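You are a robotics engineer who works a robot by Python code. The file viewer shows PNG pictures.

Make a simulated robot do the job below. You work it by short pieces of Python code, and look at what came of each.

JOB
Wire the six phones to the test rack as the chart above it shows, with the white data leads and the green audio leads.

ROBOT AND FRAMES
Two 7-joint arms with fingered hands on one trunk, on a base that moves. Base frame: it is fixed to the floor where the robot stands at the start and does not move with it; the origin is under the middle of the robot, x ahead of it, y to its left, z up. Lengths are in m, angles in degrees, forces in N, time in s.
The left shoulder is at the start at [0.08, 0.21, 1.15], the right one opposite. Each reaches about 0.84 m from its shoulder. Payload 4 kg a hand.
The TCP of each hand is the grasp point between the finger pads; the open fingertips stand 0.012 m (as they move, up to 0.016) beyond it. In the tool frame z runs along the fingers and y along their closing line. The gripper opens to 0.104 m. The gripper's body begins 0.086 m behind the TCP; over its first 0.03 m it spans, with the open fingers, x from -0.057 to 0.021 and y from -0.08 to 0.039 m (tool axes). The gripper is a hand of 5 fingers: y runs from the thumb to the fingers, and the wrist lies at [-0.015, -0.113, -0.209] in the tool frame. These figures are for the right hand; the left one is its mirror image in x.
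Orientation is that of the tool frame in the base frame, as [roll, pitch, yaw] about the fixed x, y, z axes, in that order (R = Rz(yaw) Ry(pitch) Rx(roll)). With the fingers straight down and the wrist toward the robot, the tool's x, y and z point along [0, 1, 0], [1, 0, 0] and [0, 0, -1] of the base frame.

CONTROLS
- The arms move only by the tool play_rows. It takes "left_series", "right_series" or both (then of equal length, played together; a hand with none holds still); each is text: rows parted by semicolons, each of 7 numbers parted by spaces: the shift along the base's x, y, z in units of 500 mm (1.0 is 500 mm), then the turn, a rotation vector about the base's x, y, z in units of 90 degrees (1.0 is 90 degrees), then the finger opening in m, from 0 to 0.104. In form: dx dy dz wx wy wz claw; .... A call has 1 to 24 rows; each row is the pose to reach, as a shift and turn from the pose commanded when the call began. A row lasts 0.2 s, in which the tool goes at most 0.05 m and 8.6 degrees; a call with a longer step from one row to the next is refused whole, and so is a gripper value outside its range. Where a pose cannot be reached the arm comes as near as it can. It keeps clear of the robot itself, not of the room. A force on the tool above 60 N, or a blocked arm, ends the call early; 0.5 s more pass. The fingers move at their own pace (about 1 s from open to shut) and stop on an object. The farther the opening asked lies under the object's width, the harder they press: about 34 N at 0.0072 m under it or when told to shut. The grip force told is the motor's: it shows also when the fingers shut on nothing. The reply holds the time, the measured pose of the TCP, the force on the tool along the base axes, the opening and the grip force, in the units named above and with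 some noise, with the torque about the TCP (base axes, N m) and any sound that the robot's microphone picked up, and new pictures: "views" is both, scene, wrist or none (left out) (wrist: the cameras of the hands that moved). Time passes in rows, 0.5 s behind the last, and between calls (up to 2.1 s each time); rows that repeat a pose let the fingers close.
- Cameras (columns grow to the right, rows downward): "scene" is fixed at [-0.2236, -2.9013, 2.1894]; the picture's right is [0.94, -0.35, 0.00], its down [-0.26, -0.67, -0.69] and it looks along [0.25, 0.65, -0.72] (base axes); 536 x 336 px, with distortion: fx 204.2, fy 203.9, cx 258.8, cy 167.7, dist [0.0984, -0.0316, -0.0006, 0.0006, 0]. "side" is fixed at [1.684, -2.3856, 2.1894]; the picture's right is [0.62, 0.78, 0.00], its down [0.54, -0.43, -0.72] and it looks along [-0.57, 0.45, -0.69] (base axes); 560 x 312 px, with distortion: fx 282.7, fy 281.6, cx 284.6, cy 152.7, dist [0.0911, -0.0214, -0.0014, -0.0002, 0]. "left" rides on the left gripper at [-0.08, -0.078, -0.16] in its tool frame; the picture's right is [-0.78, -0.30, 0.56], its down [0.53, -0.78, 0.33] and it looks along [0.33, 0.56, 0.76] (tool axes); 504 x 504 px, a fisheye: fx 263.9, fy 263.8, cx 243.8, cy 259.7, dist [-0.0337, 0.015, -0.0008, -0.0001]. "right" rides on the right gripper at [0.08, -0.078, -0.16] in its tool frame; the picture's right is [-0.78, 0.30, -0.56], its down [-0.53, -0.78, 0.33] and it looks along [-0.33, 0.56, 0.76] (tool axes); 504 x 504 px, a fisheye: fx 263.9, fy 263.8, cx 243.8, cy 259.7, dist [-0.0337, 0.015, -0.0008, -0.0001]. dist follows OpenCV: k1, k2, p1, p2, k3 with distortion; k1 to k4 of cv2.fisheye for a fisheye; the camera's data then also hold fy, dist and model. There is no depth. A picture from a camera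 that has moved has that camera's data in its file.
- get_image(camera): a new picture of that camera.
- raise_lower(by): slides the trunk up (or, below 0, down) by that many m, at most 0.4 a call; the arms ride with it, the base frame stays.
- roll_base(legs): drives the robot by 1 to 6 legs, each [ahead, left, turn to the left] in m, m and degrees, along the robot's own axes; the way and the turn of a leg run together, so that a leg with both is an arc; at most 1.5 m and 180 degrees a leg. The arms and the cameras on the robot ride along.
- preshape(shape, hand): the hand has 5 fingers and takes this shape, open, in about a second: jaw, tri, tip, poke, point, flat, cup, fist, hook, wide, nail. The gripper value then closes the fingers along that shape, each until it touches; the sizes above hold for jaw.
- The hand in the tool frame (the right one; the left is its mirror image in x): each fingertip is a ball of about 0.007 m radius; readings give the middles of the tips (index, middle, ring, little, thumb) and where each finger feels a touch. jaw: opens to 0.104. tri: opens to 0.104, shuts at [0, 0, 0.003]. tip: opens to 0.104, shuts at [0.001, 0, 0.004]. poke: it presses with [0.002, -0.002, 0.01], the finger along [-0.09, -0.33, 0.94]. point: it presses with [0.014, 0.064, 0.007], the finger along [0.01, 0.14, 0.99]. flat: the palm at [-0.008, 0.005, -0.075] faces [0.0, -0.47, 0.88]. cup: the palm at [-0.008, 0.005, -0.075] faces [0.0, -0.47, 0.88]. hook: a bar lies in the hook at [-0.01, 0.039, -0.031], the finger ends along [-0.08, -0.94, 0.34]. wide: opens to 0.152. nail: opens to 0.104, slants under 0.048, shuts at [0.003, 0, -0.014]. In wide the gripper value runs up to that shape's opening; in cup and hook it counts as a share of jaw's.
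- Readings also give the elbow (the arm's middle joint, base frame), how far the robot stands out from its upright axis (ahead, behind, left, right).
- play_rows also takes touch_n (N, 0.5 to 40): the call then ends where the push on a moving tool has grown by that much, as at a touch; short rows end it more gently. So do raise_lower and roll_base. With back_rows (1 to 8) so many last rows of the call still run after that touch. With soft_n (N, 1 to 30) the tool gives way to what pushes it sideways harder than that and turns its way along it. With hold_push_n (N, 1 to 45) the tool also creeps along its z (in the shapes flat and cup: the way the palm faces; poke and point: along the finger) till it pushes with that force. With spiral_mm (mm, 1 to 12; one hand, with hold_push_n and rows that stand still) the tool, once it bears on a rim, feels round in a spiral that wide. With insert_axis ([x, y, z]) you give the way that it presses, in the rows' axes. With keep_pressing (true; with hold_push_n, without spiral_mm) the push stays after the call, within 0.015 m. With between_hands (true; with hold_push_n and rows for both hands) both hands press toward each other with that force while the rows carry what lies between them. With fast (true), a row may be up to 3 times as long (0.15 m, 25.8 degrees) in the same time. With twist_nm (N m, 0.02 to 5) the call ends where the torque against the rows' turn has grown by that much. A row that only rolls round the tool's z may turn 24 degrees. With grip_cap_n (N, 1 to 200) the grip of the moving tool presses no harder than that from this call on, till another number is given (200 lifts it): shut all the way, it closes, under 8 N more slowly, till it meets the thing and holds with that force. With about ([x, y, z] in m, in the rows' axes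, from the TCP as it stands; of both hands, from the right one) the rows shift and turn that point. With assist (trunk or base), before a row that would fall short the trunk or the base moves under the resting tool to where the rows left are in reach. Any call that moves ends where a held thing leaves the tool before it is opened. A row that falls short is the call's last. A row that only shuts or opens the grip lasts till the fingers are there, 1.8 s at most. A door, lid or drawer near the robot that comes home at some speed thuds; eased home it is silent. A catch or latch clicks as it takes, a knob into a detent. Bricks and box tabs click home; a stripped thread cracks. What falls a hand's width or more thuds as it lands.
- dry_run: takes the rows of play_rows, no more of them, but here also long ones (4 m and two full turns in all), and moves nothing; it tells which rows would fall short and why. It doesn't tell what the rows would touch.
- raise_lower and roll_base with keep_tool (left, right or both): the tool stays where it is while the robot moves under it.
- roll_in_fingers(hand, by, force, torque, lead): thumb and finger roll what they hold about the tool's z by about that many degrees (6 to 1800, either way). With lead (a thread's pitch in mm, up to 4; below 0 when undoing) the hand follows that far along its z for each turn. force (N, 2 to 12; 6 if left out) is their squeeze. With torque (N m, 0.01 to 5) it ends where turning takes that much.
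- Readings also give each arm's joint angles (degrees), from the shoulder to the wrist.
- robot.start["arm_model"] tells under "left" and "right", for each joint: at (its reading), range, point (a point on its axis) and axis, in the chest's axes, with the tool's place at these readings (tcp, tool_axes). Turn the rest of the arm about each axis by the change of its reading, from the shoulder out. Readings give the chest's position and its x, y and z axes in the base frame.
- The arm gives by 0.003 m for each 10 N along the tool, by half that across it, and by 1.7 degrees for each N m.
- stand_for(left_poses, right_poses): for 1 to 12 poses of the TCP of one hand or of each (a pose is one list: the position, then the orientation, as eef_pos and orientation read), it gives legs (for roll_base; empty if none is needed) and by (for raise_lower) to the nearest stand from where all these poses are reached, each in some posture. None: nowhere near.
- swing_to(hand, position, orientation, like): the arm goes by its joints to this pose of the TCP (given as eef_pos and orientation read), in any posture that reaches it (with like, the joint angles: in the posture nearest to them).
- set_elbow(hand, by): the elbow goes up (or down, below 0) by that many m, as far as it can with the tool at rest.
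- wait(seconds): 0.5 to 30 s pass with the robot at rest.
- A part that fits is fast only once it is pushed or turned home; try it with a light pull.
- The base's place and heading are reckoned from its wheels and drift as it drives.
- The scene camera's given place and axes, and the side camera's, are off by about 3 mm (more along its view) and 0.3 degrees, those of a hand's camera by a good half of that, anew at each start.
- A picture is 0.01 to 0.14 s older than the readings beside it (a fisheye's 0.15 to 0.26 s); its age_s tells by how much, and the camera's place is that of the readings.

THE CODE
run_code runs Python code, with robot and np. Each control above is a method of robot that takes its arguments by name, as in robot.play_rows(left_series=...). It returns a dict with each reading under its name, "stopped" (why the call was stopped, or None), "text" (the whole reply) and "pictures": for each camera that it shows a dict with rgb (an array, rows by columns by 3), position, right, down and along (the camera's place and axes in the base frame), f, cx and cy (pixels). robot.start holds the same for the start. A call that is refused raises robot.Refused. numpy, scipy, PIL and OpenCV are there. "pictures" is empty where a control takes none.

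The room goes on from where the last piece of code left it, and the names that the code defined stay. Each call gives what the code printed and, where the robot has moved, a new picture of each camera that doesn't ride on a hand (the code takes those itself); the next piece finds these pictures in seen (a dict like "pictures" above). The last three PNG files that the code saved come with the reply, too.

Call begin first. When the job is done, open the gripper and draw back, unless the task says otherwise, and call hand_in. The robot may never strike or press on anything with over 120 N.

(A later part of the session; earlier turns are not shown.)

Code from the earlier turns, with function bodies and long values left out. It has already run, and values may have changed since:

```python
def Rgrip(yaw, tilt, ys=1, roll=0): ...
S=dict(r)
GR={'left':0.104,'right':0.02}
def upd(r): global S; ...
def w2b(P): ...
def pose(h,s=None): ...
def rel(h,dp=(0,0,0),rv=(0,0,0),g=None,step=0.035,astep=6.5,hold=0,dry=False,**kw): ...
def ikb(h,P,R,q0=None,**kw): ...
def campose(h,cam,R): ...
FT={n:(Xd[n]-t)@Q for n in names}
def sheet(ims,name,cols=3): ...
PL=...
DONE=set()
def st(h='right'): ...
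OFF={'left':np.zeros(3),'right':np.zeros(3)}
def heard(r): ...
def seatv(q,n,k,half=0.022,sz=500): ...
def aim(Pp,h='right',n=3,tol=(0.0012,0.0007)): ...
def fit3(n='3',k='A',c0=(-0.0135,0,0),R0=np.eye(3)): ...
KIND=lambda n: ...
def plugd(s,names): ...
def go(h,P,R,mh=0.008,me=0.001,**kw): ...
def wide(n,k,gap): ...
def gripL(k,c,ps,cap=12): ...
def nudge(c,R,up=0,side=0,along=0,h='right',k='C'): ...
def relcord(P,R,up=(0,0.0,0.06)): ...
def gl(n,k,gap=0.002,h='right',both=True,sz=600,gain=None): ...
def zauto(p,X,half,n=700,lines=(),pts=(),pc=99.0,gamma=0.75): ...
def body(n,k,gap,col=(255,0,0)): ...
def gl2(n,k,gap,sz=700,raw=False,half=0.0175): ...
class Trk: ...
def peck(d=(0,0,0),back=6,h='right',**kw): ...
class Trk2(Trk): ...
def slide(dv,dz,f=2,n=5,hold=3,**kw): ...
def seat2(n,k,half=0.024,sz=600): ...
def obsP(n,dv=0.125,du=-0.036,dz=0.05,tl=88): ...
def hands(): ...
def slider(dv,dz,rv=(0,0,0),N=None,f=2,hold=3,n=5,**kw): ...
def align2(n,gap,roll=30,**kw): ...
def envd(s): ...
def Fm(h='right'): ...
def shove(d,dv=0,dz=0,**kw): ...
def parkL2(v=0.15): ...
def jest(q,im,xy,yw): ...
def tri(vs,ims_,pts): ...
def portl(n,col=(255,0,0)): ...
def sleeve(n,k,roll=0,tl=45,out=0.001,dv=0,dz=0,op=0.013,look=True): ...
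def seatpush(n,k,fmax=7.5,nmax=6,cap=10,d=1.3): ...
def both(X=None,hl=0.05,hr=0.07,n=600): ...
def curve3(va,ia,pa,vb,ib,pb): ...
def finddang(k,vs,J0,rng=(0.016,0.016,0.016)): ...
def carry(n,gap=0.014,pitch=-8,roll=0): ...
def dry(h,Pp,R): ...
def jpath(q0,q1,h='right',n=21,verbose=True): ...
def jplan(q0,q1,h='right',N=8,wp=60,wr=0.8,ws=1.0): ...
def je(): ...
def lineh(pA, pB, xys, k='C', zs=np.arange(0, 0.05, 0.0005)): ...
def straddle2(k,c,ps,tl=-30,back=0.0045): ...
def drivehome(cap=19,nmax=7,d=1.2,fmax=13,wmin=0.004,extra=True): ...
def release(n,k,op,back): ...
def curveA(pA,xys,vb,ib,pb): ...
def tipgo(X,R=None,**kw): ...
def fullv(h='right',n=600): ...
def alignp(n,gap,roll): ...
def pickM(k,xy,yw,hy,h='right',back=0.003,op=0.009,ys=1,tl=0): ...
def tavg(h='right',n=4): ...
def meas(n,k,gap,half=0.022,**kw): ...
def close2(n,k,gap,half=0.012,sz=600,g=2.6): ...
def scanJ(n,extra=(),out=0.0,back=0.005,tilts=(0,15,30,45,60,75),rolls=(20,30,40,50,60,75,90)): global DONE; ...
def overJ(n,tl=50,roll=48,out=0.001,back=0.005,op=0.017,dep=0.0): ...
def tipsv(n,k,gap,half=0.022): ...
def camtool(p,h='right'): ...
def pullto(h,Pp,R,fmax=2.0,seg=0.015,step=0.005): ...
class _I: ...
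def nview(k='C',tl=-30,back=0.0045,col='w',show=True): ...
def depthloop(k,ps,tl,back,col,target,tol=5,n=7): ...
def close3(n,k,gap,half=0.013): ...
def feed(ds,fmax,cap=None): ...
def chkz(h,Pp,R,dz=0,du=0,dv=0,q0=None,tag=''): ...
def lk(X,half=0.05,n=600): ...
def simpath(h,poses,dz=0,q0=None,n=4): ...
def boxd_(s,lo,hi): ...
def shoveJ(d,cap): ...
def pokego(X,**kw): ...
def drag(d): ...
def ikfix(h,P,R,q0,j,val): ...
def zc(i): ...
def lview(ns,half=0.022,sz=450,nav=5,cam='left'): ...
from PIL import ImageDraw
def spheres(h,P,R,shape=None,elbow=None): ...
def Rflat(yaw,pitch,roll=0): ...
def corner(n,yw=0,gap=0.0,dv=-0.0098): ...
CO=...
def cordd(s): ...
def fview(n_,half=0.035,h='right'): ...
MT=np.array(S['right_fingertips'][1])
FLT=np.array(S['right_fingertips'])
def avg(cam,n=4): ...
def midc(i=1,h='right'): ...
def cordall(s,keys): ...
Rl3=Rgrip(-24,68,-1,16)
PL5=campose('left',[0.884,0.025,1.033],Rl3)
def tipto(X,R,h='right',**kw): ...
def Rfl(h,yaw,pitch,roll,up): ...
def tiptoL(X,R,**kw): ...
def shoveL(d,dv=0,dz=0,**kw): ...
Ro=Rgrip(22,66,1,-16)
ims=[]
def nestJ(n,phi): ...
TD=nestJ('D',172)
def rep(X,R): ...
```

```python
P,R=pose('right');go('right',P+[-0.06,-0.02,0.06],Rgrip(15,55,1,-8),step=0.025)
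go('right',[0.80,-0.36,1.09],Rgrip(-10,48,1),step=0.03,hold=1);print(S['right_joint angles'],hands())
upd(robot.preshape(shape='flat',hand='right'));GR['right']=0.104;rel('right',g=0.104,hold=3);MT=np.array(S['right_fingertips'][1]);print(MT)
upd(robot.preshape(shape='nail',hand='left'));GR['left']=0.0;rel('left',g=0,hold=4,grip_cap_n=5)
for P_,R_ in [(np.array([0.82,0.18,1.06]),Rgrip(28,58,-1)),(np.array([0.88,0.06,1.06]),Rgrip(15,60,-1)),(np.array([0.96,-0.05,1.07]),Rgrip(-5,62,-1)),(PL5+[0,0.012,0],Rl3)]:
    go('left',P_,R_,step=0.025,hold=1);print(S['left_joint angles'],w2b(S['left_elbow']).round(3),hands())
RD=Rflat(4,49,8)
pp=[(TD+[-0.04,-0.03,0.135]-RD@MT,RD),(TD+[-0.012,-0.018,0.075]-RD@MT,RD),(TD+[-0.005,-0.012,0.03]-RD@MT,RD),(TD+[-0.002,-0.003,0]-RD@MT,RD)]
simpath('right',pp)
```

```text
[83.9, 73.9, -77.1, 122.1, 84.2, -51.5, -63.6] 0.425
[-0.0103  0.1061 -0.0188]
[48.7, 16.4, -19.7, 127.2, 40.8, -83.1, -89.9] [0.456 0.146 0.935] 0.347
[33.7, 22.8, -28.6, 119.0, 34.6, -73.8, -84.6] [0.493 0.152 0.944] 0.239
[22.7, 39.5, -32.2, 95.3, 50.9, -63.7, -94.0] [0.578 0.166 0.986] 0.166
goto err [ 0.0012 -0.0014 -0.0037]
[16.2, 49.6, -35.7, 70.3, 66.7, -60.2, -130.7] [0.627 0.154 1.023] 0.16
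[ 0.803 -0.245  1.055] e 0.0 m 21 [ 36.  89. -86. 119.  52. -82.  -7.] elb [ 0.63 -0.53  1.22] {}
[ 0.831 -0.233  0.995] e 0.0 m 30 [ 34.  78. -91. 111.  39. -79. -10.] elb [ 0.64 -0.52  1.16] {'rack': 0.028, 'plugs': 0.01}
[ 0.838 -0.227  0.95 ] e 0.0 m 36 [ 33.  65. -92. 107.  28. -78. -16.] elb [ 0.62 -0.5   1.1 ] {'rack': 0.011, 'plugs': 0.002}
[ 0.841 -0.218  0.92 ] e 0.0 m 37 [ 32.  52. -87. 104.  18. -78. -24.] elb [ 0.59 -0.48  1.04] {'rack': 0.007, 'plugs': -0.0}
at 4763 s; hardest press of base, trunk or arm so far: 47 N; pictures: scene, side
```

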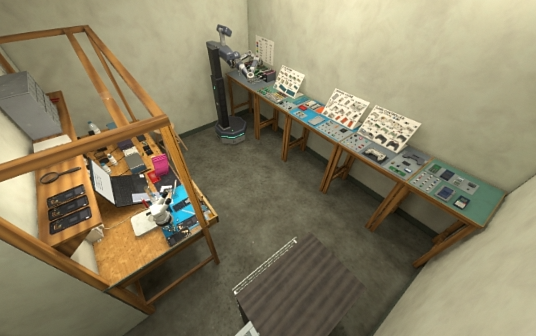

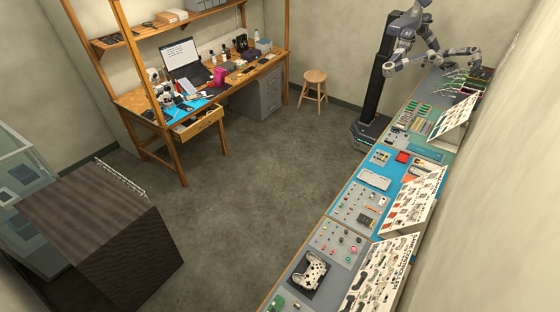

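```python
go('right',*pp[0],step=0.025,hold=1);print(S['right_joint angles'],hands())
DONE.discard('D')
tipto(TD+[-0.013,-0.022,0.07],RD,step=0.01,hold=1);st()
tipto(TD+[-0.006,-0.015,0.03],RD,step=0.005,hold=2);st();print(hands());DONE.add('D')
def fviewJ(n_,half=0.035,h='right',sz=700):
    xl=avg('left',4);xr=avg('right',2);xh=xr if h=='right' else xl;P_,R_=xh['tool'];T=P_+np.array(S[h+'_fingertips'])@R_.T
    print('  reg',xl['ok'],xr['ok'],'mid tip - socket',((T[1]-FT[n_])*1e3).round(1),'OFF',OFF[h].round(4))
    for x in (xl,xr): ims.append(zauto(x,FT[n_]+[-0.02,0,0],half,sz,lines=body(n_,'J',-PL['J']['l'],(0,255,255)),pts=list(T)))
    return T[1]
ims=[];T=fviewJ('D',0.06);sheet(ims,'a.png',2)
```

```text
[36.7, 89.6, -84.6, 119.3, 52.8, -82.7, -7.5] 0.057
  clear right {'plugs': 0.011}
  p [ 0.8304 -0.2383  0.9921] F [-0.4 -0.3  0.1] w 0.096 gf 0.0 tips [0.0116, 0.0963, -0.0236] [0.0404, 0.057, -0.0468] touch None
  clear right {'rack': 0.01, 'plugs': 0.006}
  p [ 0.8385 -0.2317  0.9512] F [-0.3 -0.2  0.2] w 0.096 gf 0.1 tips [0.0116, 0.0963, -0.0236] [0.0404, 0.057, -0.0468] touch None
0.061
  reg True True mid tip - socket [-30.7 -24.7  32.7] OFF [-0.0003  0.0003 -0.0005]
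at 4770 s; hardest press of base, trunk or arm so far: 47 N; pictures: scene, side, a.png
```

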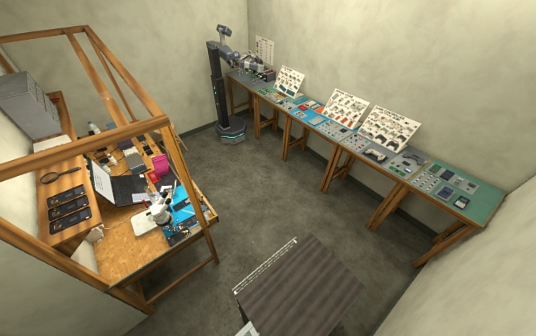

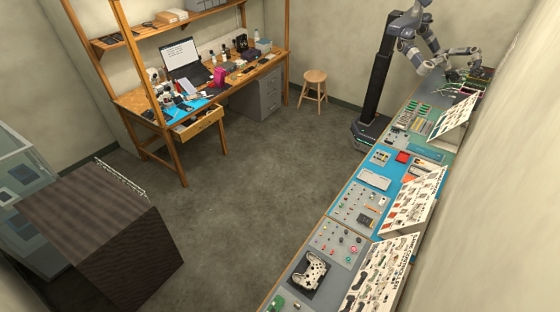

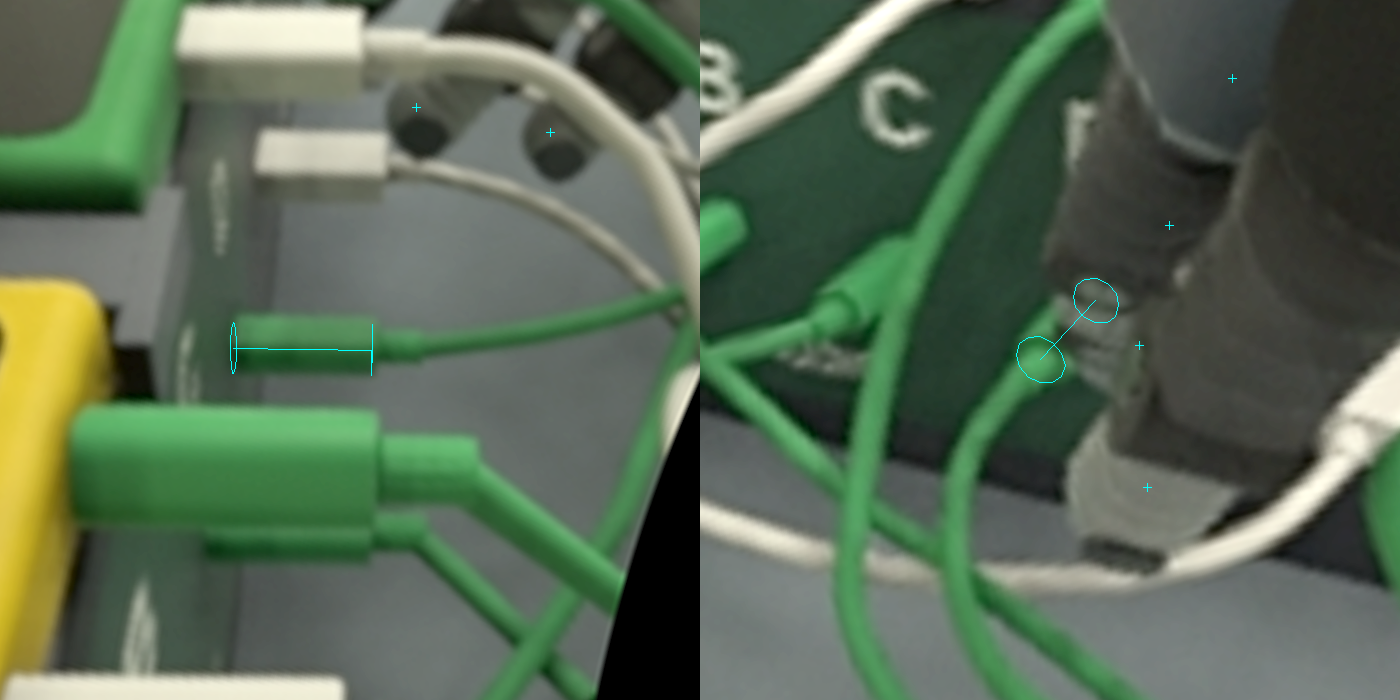

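```python
d=TD+[-0.0035,-0.003,0]-T;print(d)
rel('right',d*[0.6,0.6,0.6],step=0.003,hold=1);st()
rel('right',d*[0.4,0.4,0.4],step=0.002,hold=2);st()
ims=[];T=fviewJ('D',0.03);print(((TD-T)*1e3).round(1));sheet(ims,'a.png',2)
```

```text
[-0.0011  0.0133 -0.0315]
  p [ 0.8384 -0.2248  0.9315] F [ 1.  -0.1  0.9] w 0.096 gf 0.1 tips [0.0116, 0.0963, -0.0236] [0.0404, 0.057, -0.0468] touch None
  p [ 0.8384 -0.2179  0.9188] F [-0.1  0.1 -0.1] w 0.096 gf 0.1 tips [0.0116, 0.0963, -0.0236] [0.0404, 0.057, -0.0468] touch None
  reg True True mid tip - socket [-30.4 -10.1   0.6] OFF [ 0.0005  0.0007 -0.0002]
[2.1 1.7 0.6]
at 4775 s; hardest press of base, trunk or arm so far: 47 N; pictures: scene, side, a.png
```

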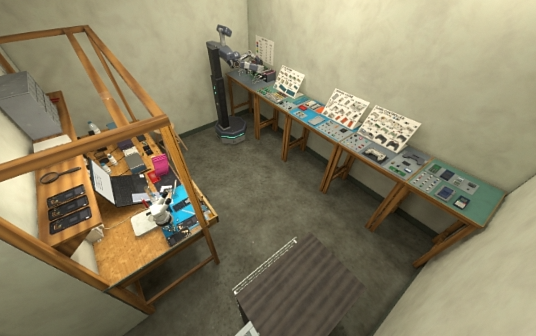

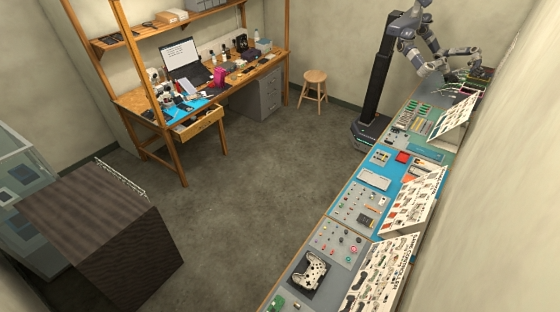

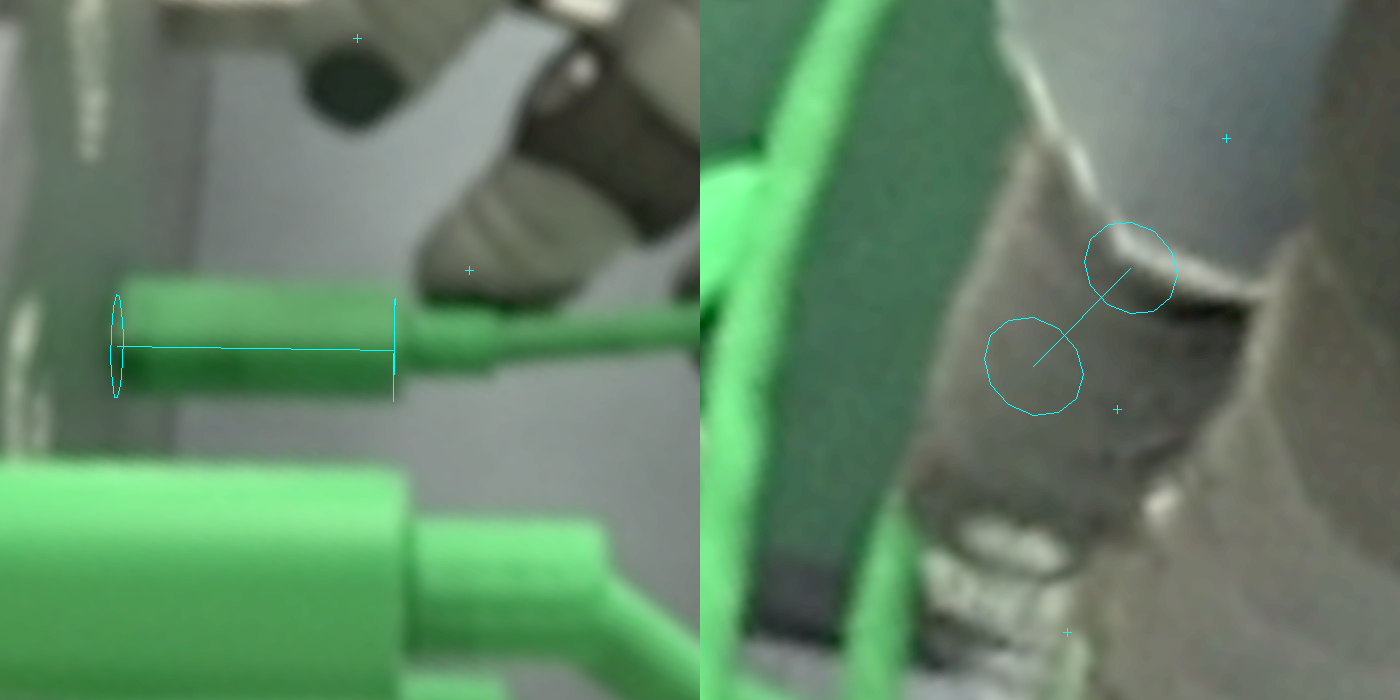

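```python
ims=[]
for i in range(6):
    r=shove(0,0.8,0.1);print('     ',midc())
    if midc() is not None or Fm()[1]<-0.8: break
for i in range(7):
    F=Fm();r=shove(0.9,0.3 if F[1]>-1.2 else 0,float(np.clip(F[2]*0.25,-0.4,0.4)) if abs(F[2])>0.8 else 0);c=midc();print('     ',c)
    if heard(r) or Fm()[0]<-4.5 or np.abs(Fm()[1:]).max()>3 or r['stopped']: break
T=fviewJ('D',0.025);sheet(ims[:1],'a.png',1)
```

```text
shove 0 F [ 0.  -0.1  0.3] w 0.096 gf 0.0  []
      None
  shove 0 F [ 0.  -0.   0.2] w 0.096 gf 0.1  []
      None
  shove 0 F [ 0.4 -0.3 -0.1] w 0.096 gf 0.0  []
      None
  shove 0 F [ 0.1 -0.6  0.1] w 0.096 gf 0.0  []
      None
  shove 0 F [-0.1 -1.3 -0.3] w 0.096 gf 0.0  []
      None
  shove 0.9 F [-0.6 -1.2  0.1] w 0.096 gf 0.0  []
      None
  shove 0.9 F [-1.5 -1.2 -0.3] w 0.096 gf 0.0  []
      None
  shove 0.9 F [-2.9 -2.1  0.4] w 0.096 gf 0.1  [[-0.0138, 0.1133, -0.0181]]
      [ 5.9  5.3 -1.1]
  shove 0.9 F [-3.3 -1.7 -0.2] w 0.096 gf 0.0  [[-0.0157, 0.1137, -0.0179]]
      [ 7.2  6.3 -0.7]
  shove 0.9 F [-3.9 -2.   0.5] w 0.096 gf 0.1  [[-0.0131, 0.1134, -0.018]]
      [ 5.2  5.6 -1.5]
  shove 0.9 F [-4.7 -2.2  0.1] w 0.096 gf 0.0  [[-0.0143, 0.1137, -0.0185]]
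      [ 6.4  5.1 -0.5]
  reg True True mid tip - socket [-29.8  -4.5   1.5] OFF [0.0005 0.0009 0.0002]
at 4789 s; hardest press of base, trunk or arm so far: 47 N; pictures: scene, side, a.png
```

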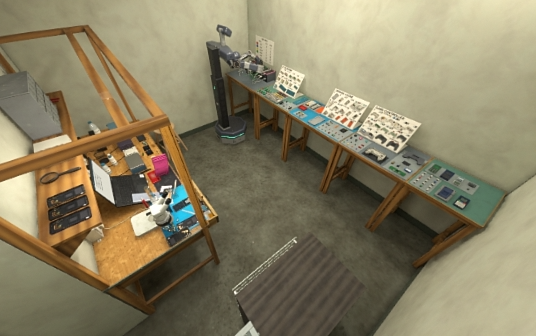

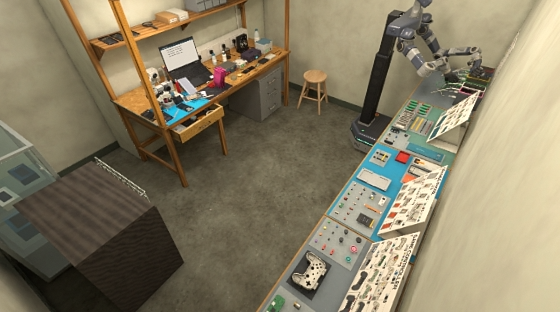

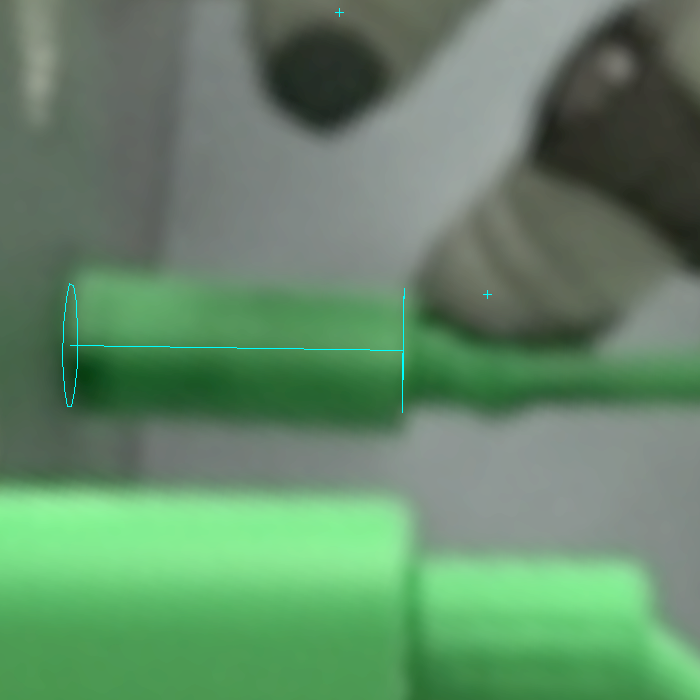

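```python
ims=[]
for i in range(5):
    F=Fm();r=shove(0.7 if F[0]>-7 else 0,-0.7 if F[1]<-0.6 else 0,float(np.clip(F[2]*0.25,-0.4,0.4)) if abs(F[2])>0.8 else 0);c=midc();print('     ',c)
    if i==2: T=fviewJ('D',0.025)
    if heard(r) or Fm()[0]<-8.5 or np.abs(Fm()[1:]).max()>3 or r['stopped'] or c is None: break
T=fviewJ('D',0.025);sheet(ims[::2],'a.png',2)
```

```text
shove 0.7 F [-5.  -1.6 -0.4] w 0.096 gf 0.0  [[-0.0153, 0.1136, -0.0184]]
      [ 6.3  6.  -1. ]
  shove 0.7 F [-6.  -2.2  0.8] w 0.096 gf 0.0  [[-0.0153, 0.1136, -0.0177]]
      [ 7.5  5.6 -0.8]
  shove 0.7 F [-5.4 -0.9 -0.6] w 0.096 gf 0.1  [[-0.014, 0.1131, -0.0199]]
      [ 5.1  5.2 -0.2]
  reg True True mid tip - socket [-30.4  -3.    1.7] OFF [ 0.0007  0.001  -0.0005]
  reg True True mid tip - socket [-29.3  -4.1  -0.7] OFF [ 0.0009  0.0014 -0.0007]
at 4794 s; hardest press of base, trunk or arm so far: 47 N; pictures: scene, side, a.png
```

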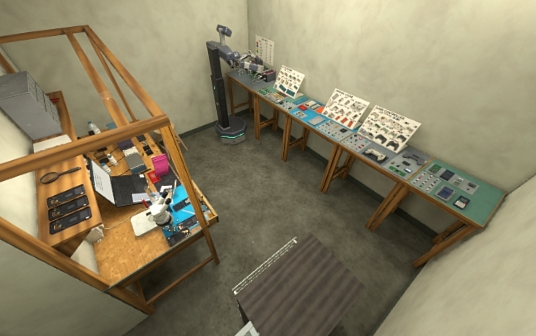

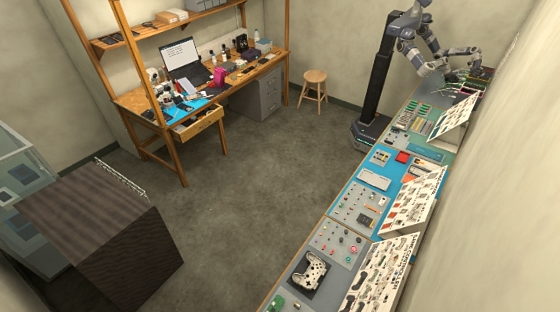

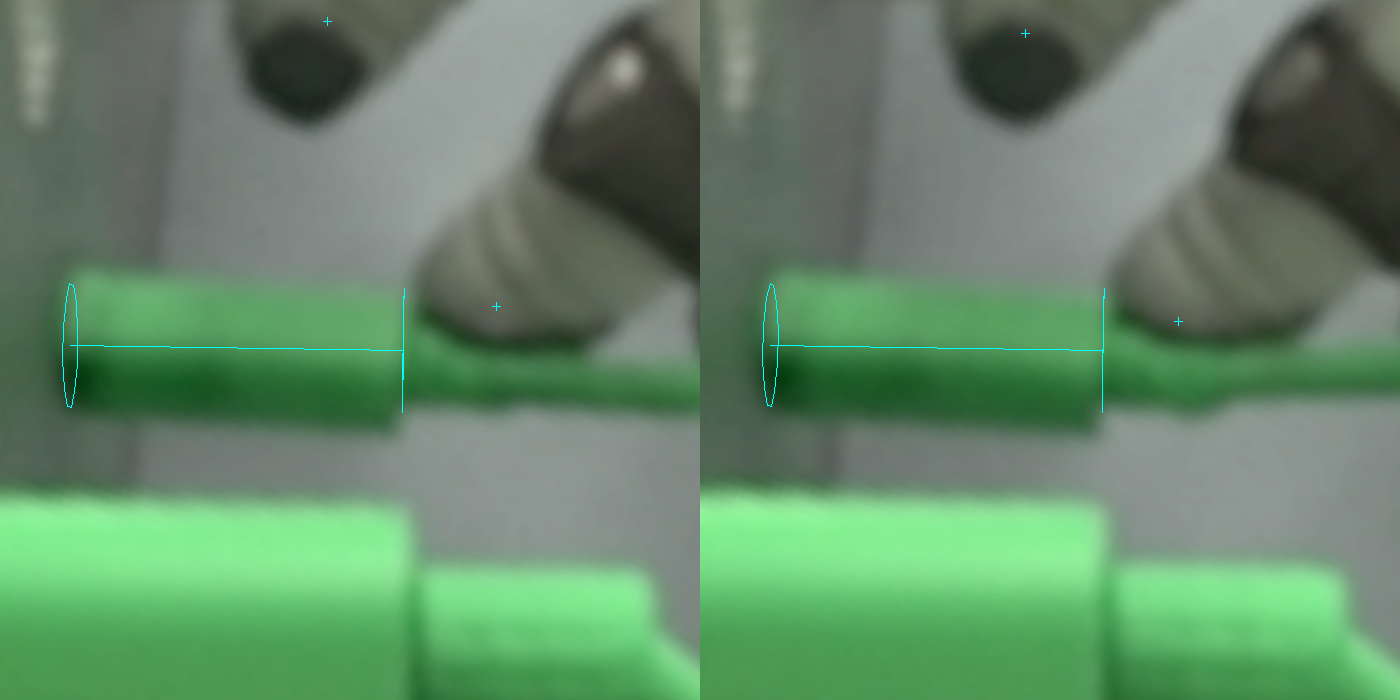

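```python
st();ims=[]
for i in range(4):
    F=Fm();r=shove(0.4 if F[0]>-5.5 else -0.2,-1.0,0.25);c=midc();print('     ',c)
    if i%2: T=fviewJ('D',0.025);print(Fm().round(1))
    if heard(r) or Fm()[0]<-9 or np.abs(Fm()[1:]).max()>4 or r['stopped'] or c is None: break
if i%2==0: T=fviewJ('D',0.025)
sheet(ims[::2],'a.png',2)
```

```text
p [ 0.8424 -0.2148  0.9188] F [-5.6 -2.9 -0.2] w 0.096 gf 0.1 tips [0.0116, 0.0963, -0.0236] [0.0406, 0.0573, -0.0476] touch [None, [-0.0151, 0.1136, -0.0204], None, None, None]
  shove -0.2 F [-4.7 -0.5 -0.3] w 0.096 gf 0.0  [[-0.0145, 0.1165, -0.0224]]
      [ 5.4  6.5 -1. ]
  shove 0.4 F [-6.4 -1.8  0.3] w 0.096 gf 0.0  [[-0.0131, 0.1148, -0.021]]
      [ 4.7  5.5 -0.2]
  reg True True mid tip - socket [-31.4  -6.1   0.9] OFF [ 0.0004  0.0012 -0.0002]
[-6.  -0.3  0.1]
  shove -0.2 F [-6.1  0.1 -0.1] w 0.096 gf 0.0  [[-0.015, 0.1138, -0.0185]]
      [ 7.5  5.3 -0.8]
  shove -0.2 F [-5.4  0.7 -0.9] w 0.096 gf 0.1  [[-0.0148, 0.1143, -0.0188]]
      [ 6.4  7.3 -1.3]
  reg True True mid tip - socket [-30.8  -9.1   2. ] OFF [ 0.0002  0.0013 -0.0001]
[-5.4  1.  -0.1]
at 4802 s; hardest press of base, trunk or arm so far: 47 N; pictures: scene, side, a.png
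```

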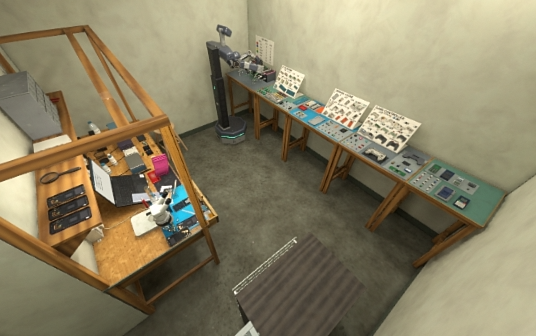

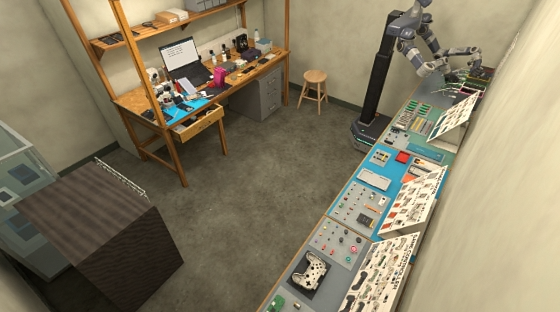

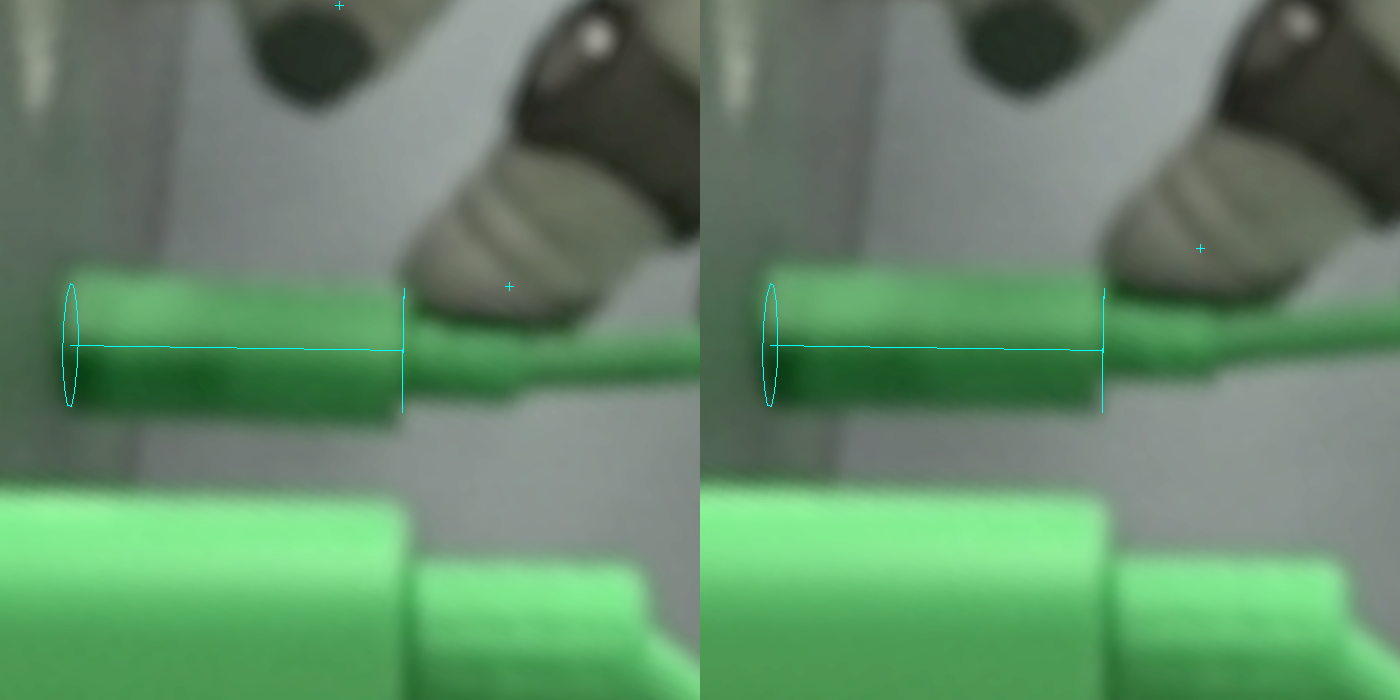

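```python
r=rel('right',[-0.005,0.0003,0],step=0.001,hold=2);st();print(r['stopped'])
r=rel('right',[-0.002,-0.004,0.003],step=0.002,hold=1);st()
DONE.discard('D')
tipto(TD+[-0.006,-0.015,0.03],RD,step=0.004,hold=1);st()
tipto(TD+[-0.013,-0.022,0.07],RD,step=0.006,hold=1);st()
tipto(TD+[-0.04,-0.03,0.135],RD,step=0.012,hold=1);st();DONE.add('D')
upd(robot.wait(seconds=3))
ims=[];x=lview(['D','5','greenC','greenJ','whiteC','whiteJ']);x=lview(['D','5','6'],cam='right');sheet(ims,'a.png',3)
```

```text
p [ 0.8412 -0.2204  0.9212] F [-0.7  0.2  0.2] w 0.096 gf 0.1 tips [0.0116, 0.0963, -0.0236] [0.04, 0.0569, -0.0468] touch None
None
  p [ 0.8391 -0.2241  0.9231] F [-0.7  0.5  0. ] w 0.096 gf 0.0 tips [0.0116, 0.0963, -0.0236] [0.04, 0.0569, -0.0468] touch None
  clear right {'rack': 0.008, 'plugs': 0.008}
  p [ 0.8367 -0.2309  0.9501] F [-0.2  0.9  0.1] w 0.096 gf 0.1 tips [0.0116, 0.0963, -0.0236] [0.04, 0.0569, -0.0468] touch None
  clear right {'rack': 0.013, 'plugs': 0.006}
  p [ 0.8298 -0.2382  0.9898] F [ 0.3 -0.1  0.4] w 0.096 gf 0.0 tips [0.0116, 0.0963, -0.0236] [0.04, 0.0569, -0.0468] touch None
  clear right {'plugs': 0.018}
  p [ 0.8012 -0.2486  1.0556] F [-0.1 -0.5 -0.7] w 0.096 gf 0.0 tips [0.0116, 0.0963, -0.0236] [0.04, 0.0569, -0.0468] touch None
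  reg True cam [0.885 0.04  1.033]
  reg True cam [ 0.627 -0.226  1.14 ]
at 4815 s; hardest press of base, trunk or arm so far: 47 N; pictures: scene, side, a.png
```

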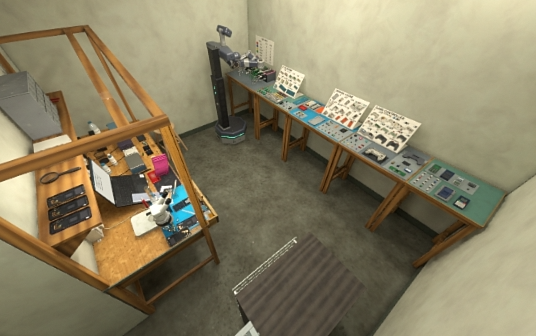

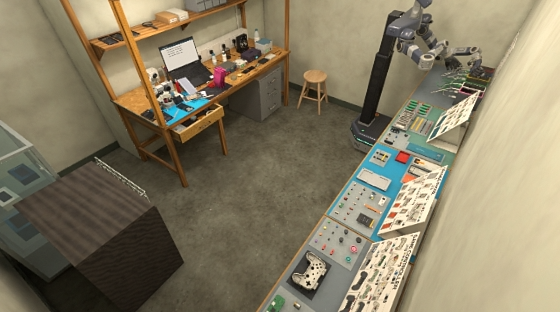

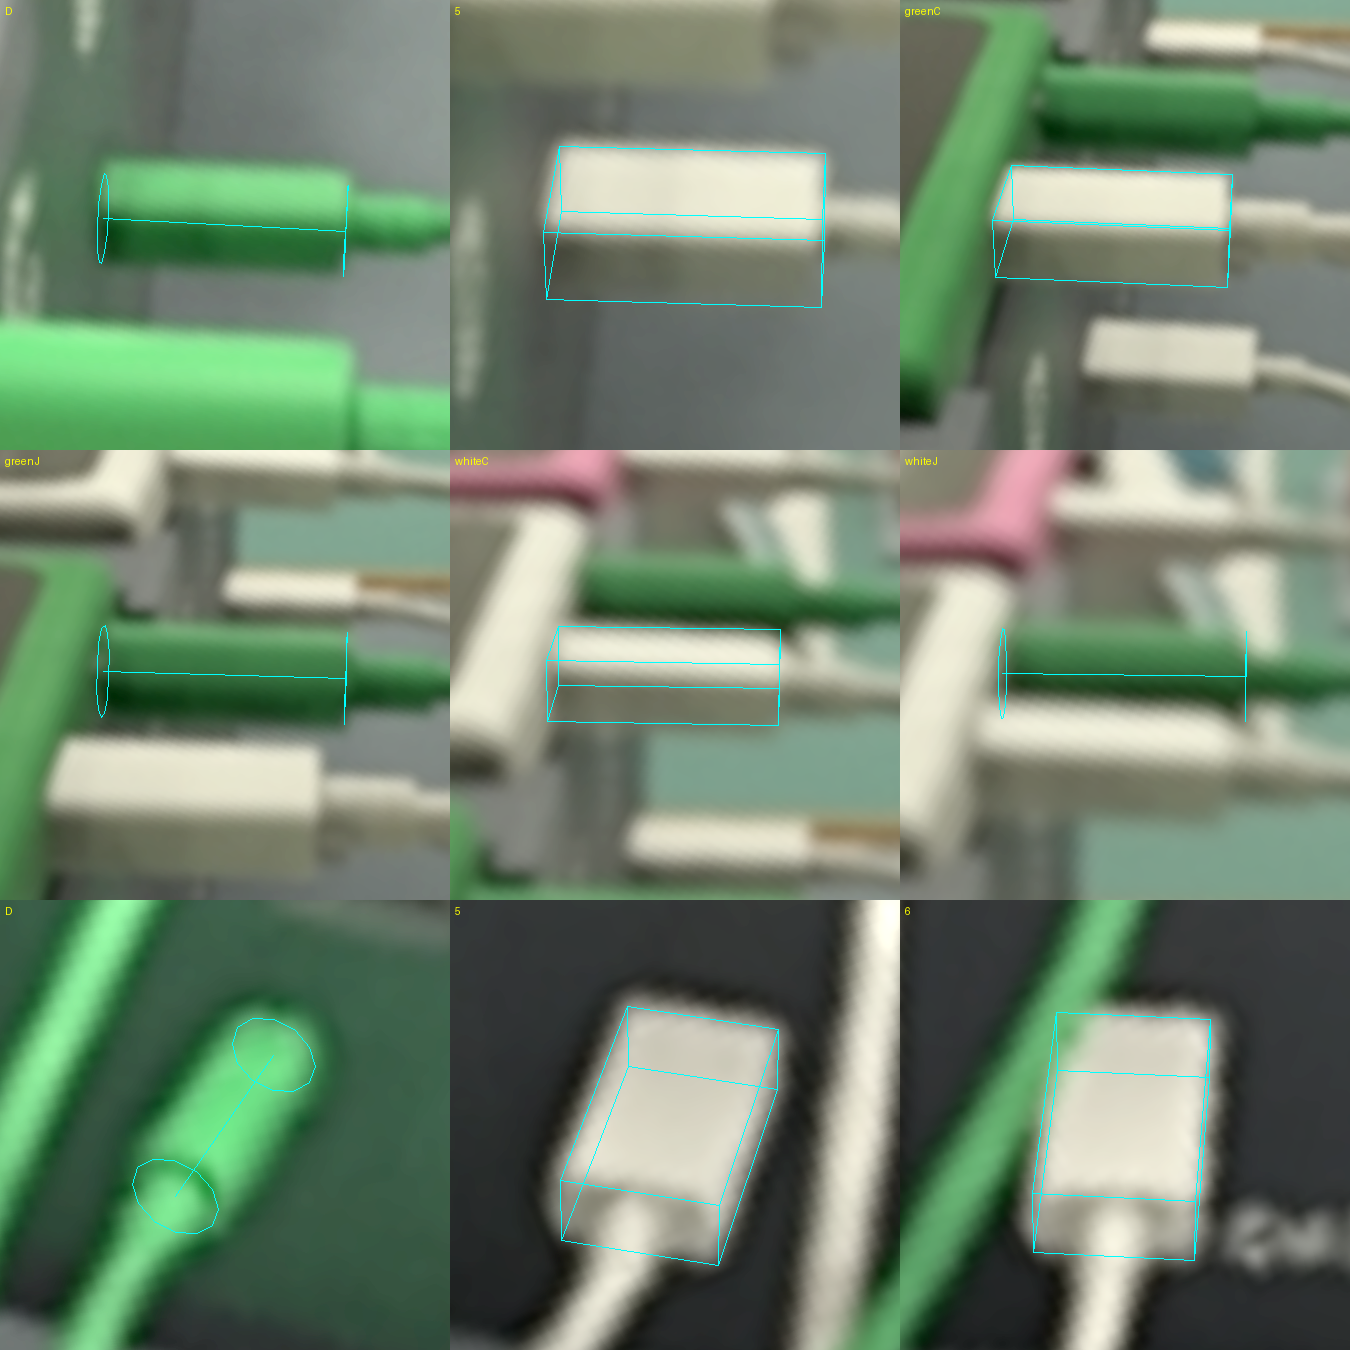

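```python
go('right',[0.78,-0.36,1.10],Rflat(10,45,0),step=0.03,hold=1)
for P_,R_ in [(np.array([0.96,-0.05,1.07]),Rgrip(-5,62,-1)),(np.array([0.88,0.06,1.06]),Rgrip(15,60,-1)),(np.array([0.78,0.20,1.06]),Rgrip(30,58,-1))]:
    go('left',P_,R_,step=0.025,hold=1)
print(S['left_joint angles'],w2b(S['left_elbow']).round(3),hands())
upd(robot.preshape(shape='nail',hand='right'));GR['right']=0.02;rel('right',g=0.02,hold=2)
go('right',[0.86,-0.28,1.09],Rgrip(5,52,1),step=0.03)
go('right',campose('right',[0.87,-0.31,1.07],Ro),Ro,step=0.03)
ims=[]
for v,ns in ((-0.275,['whiteJ']),(-0.18,['greenJ','D']),(-0.145,['C']),(-0.125,['B']),(-0.095,['yellowJ']),(-0.06,['A']),(0.0,['blueJ'])):
    go('right',campose('right',[0.897,v,1.034],Ro),Ro,step=0.02,hold=2);x=avg('right',5);print(v,x['ok'],x['position'].round(3))
    for n_ in ns:
        im=zauto(x,FT[n_]+[-0.012,0,0],0.017,460,lines=body(n_,'J',-PL['J']['l'],(0,255,255))[-2:]);ImageDraw.Draw(im).text((5,5),n_,fill=(255,255,0));ims.append(im)
sheet(ims,'a.png',3)
```

```text
[55.4, 13.0, -16.6, 132.5, 45.9, -88.3, -93.0] [0.44  0.131 0.927] 0.378
goto err [ 0.0017  0.0001 -0.0038]
  clear right {'wall': 0.02}
-0.275 True [ 0.896 -0.275  1.035]
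  clear right {'wall': 0.02}
-0.18 True [ 0.896 -0.181  1.034]
  clear right {'wall': 0.02}
-0.145 True [ 0.896 -0.143  1.034]
  clear right {'wall': 0.019}
-0.125 True [ 0.894 -0.124  1.035]
  clear right {'wall': 0.02}
-0.095 True [ 0.898 -0.093  1.033]
  clear right {'wall': 0.019}
-0.06 True [ 0.897 -0.064  1.031]
  clear right {'wall': 0.02}
0.0 True [0.896 0.    1.034]
at 4846 s; hardest press of base, trunk or arm so far: 47 N; pictures: scene, side, a.png
```

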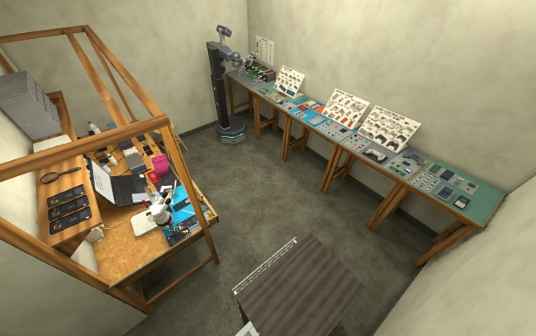

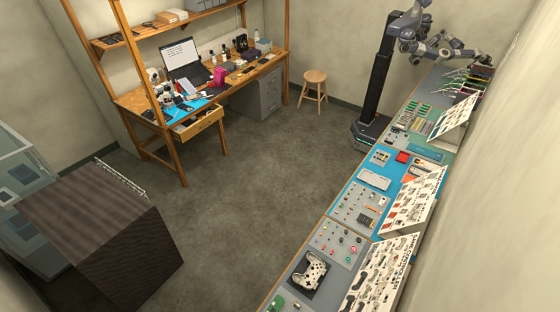

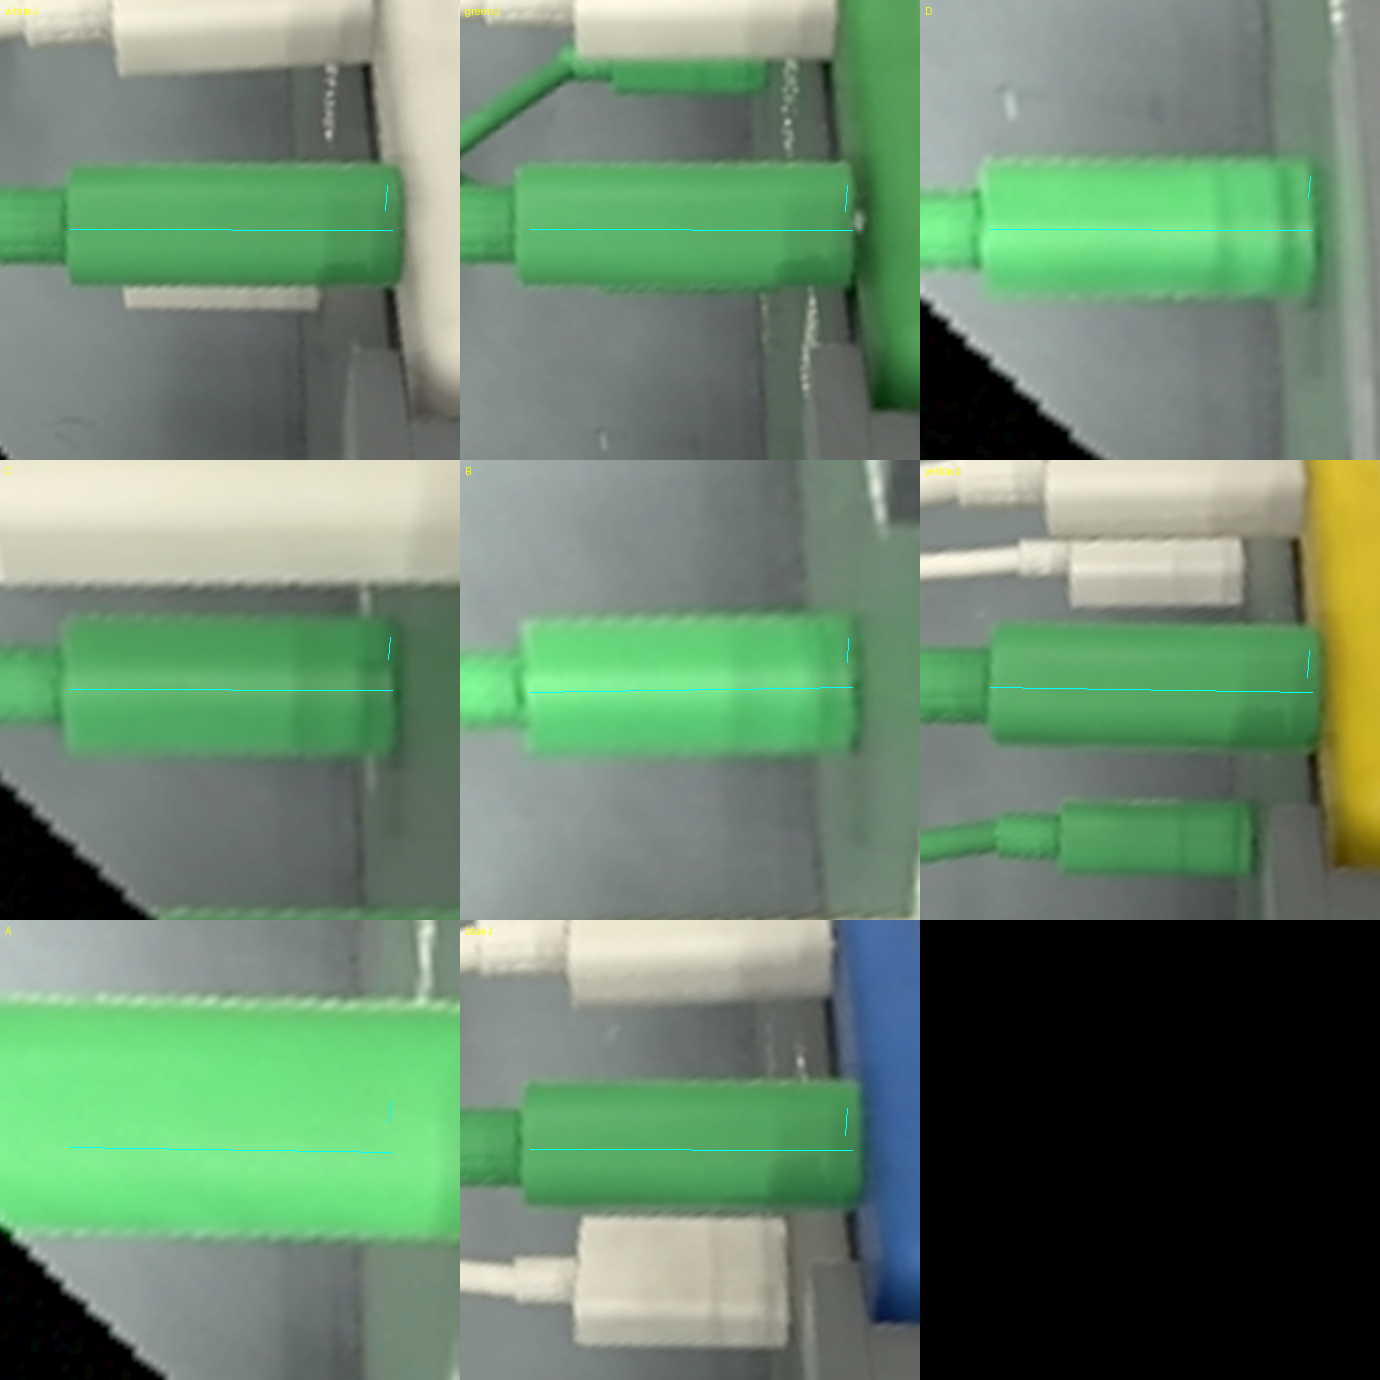

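```python
go('right',campose('right',[0.86,-0.20,1.08],Ro),Ro,step=0.03)
go('right',[0.86,-0.26,1.10],Rgrip(5,52,1),step=0.03)
go('right',[0.80,-0.36,1.09],Rgrip(-10,48,1),step=0.03,hold=1);print(S['right_joint angles'],hands())
upd(robot.preshape(shape='flat',hand='right'));GR['right']=0.104;rel('right',g=0.104,hold=3);MT=np.array(S['right_fingertips'][1]);print(MT)
PLg=campose('left',[0.892,-0.005,1.04],Rl3)
for P_,R_ in [(np.array([0.88,0.06,1.06]),Rgrip(15,60,-1)),(np.array([0.96,-0.06,1.07]),Rgrip(-5,62,-1)),(PLg,Rl3)]:
    go('left',P_,R_,step=0.025,hold=1);print(w2b(S['left_elbow']).round(3),hands())
TG=nestJ('greenJ',172);RG=Rflat(6,45,6)
DONE.discard('greenJ')
for d in ([0.002,0,0],[-0.004,-0.004,0],[-0.01,-0.012,0.03],[-0.04,-0.03,0.07]): print(d,rep(TG+d,RG))
simpath('right',[(TG+d-RG@MT,RG) for d in ([-0.04,-0.03,0.07],[-0.01,-0.012,0.03],[0.002,0,0])]);DONE.add('greenJ')
```

```text
[84.3, 74.8, -77.0, 122.5, 84.7, -51.4, -62.6] 0.421
[-0.0107  0.1071 -0.0214]
[0.493 0.15  0.943] 0.238
[0.582 0.163 0.988] 0.157
[0.643 0.138 1.032] 0.136
[0.002, 0, 0] {'greenJ': 0.001, 'rack': 0.011}
[-0.004, -0.004, 0] {'greenJ': 0.003}
[-0.01, -0.012, 0.03] {}
[-0.04, -0.03, 0.07] {}
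[ 0.805 -0.259  1.053] e 0.0 m 20 [ 40.  87. -87. 122.  46. -82.  -9.] elb [ 0.62 -0.54  1.21] {}
[ 0.835 -0.241  1.013] e 0.0 m 27 [ 35.  79. -91. 114.  37. -79. -12.] elb [ 0.63 -0.52  1.17] {'hand': 0.025}
[ 0.847 -0.229  0.983] e 0.0 m 34 [ 33.  70. -91. 110.  29. -79. -15.] elb [ 0.63 -0.51  1.13] {'rack': 0.011, 'plugs': 0.021, 'hand': 0.024}
at 4865 s; hardest press of base, trunk or arm so far: 47 N; pictures: scene, side
```

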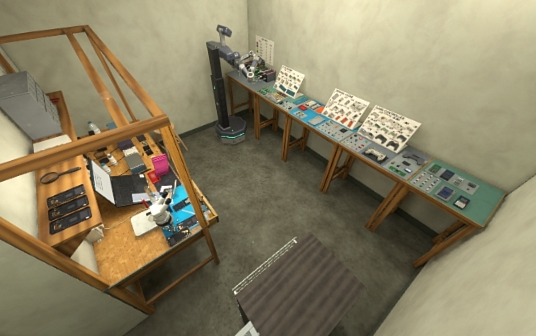

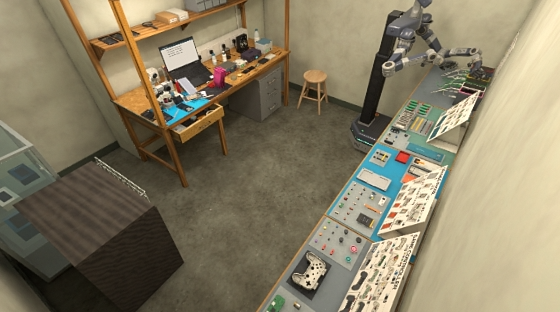

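```python
DONE.discard('greenJ')
tipto(TG+[-0.04,-0.03,0.07],RG,step=0.025,hold=1);print(hands())
tipto(TG+[-0.01,-0.012,0.03],RG,step=0.008,hold=2);st();print(hands())
ims=[];T=fviewJ('greenJ',0.04);DONE.add('greenJ')
d=TG+[-0.004,-0.003,0]-T;print(d)
rel('right',d*0.6,step=0.003,hold=1);rel('right',d*0.4,step=0.002,hold=2);st();print(hands())
ims=[];T=fviewJ('greenJ',0.03);print(((TG-T)*1e3).round(1));sheet(ims,'a.png',2)
```

```text
0.052
  p [ 0.8363 -0.2413  1.0144] F [-0.1 -0.2 -0.4] w 0.0 gf 0.0 tips [0.012, 0.0964, -0.0246] [0.0398, 0.0563, -0.0468] touch None
0.024
  reg True True mid tip - socket [-35.4 -23.8  30.8] OFF [-0.0009  0.0006 -0.0005]
[ 0.0031  0.0124 -0.0297]
  p [ 0.8408 -0.2291  0.9846] F [-0.1  0.5  0.3] w 0.0 gf 0.0 tips [0.012, 0.0964, -0.0246] [0.0398, 0.0563, -0.0468] touch None
0.033
  reg True True mid tip - socket [-30.  -10.3   2. ] OFF [-0.      0.0009  0.0001]
[ 1.7  1.9 -0.8]
at 4874 s; hardest press of base, trunk or arm so far: 47 N; pictures: scene, side, a.png
```

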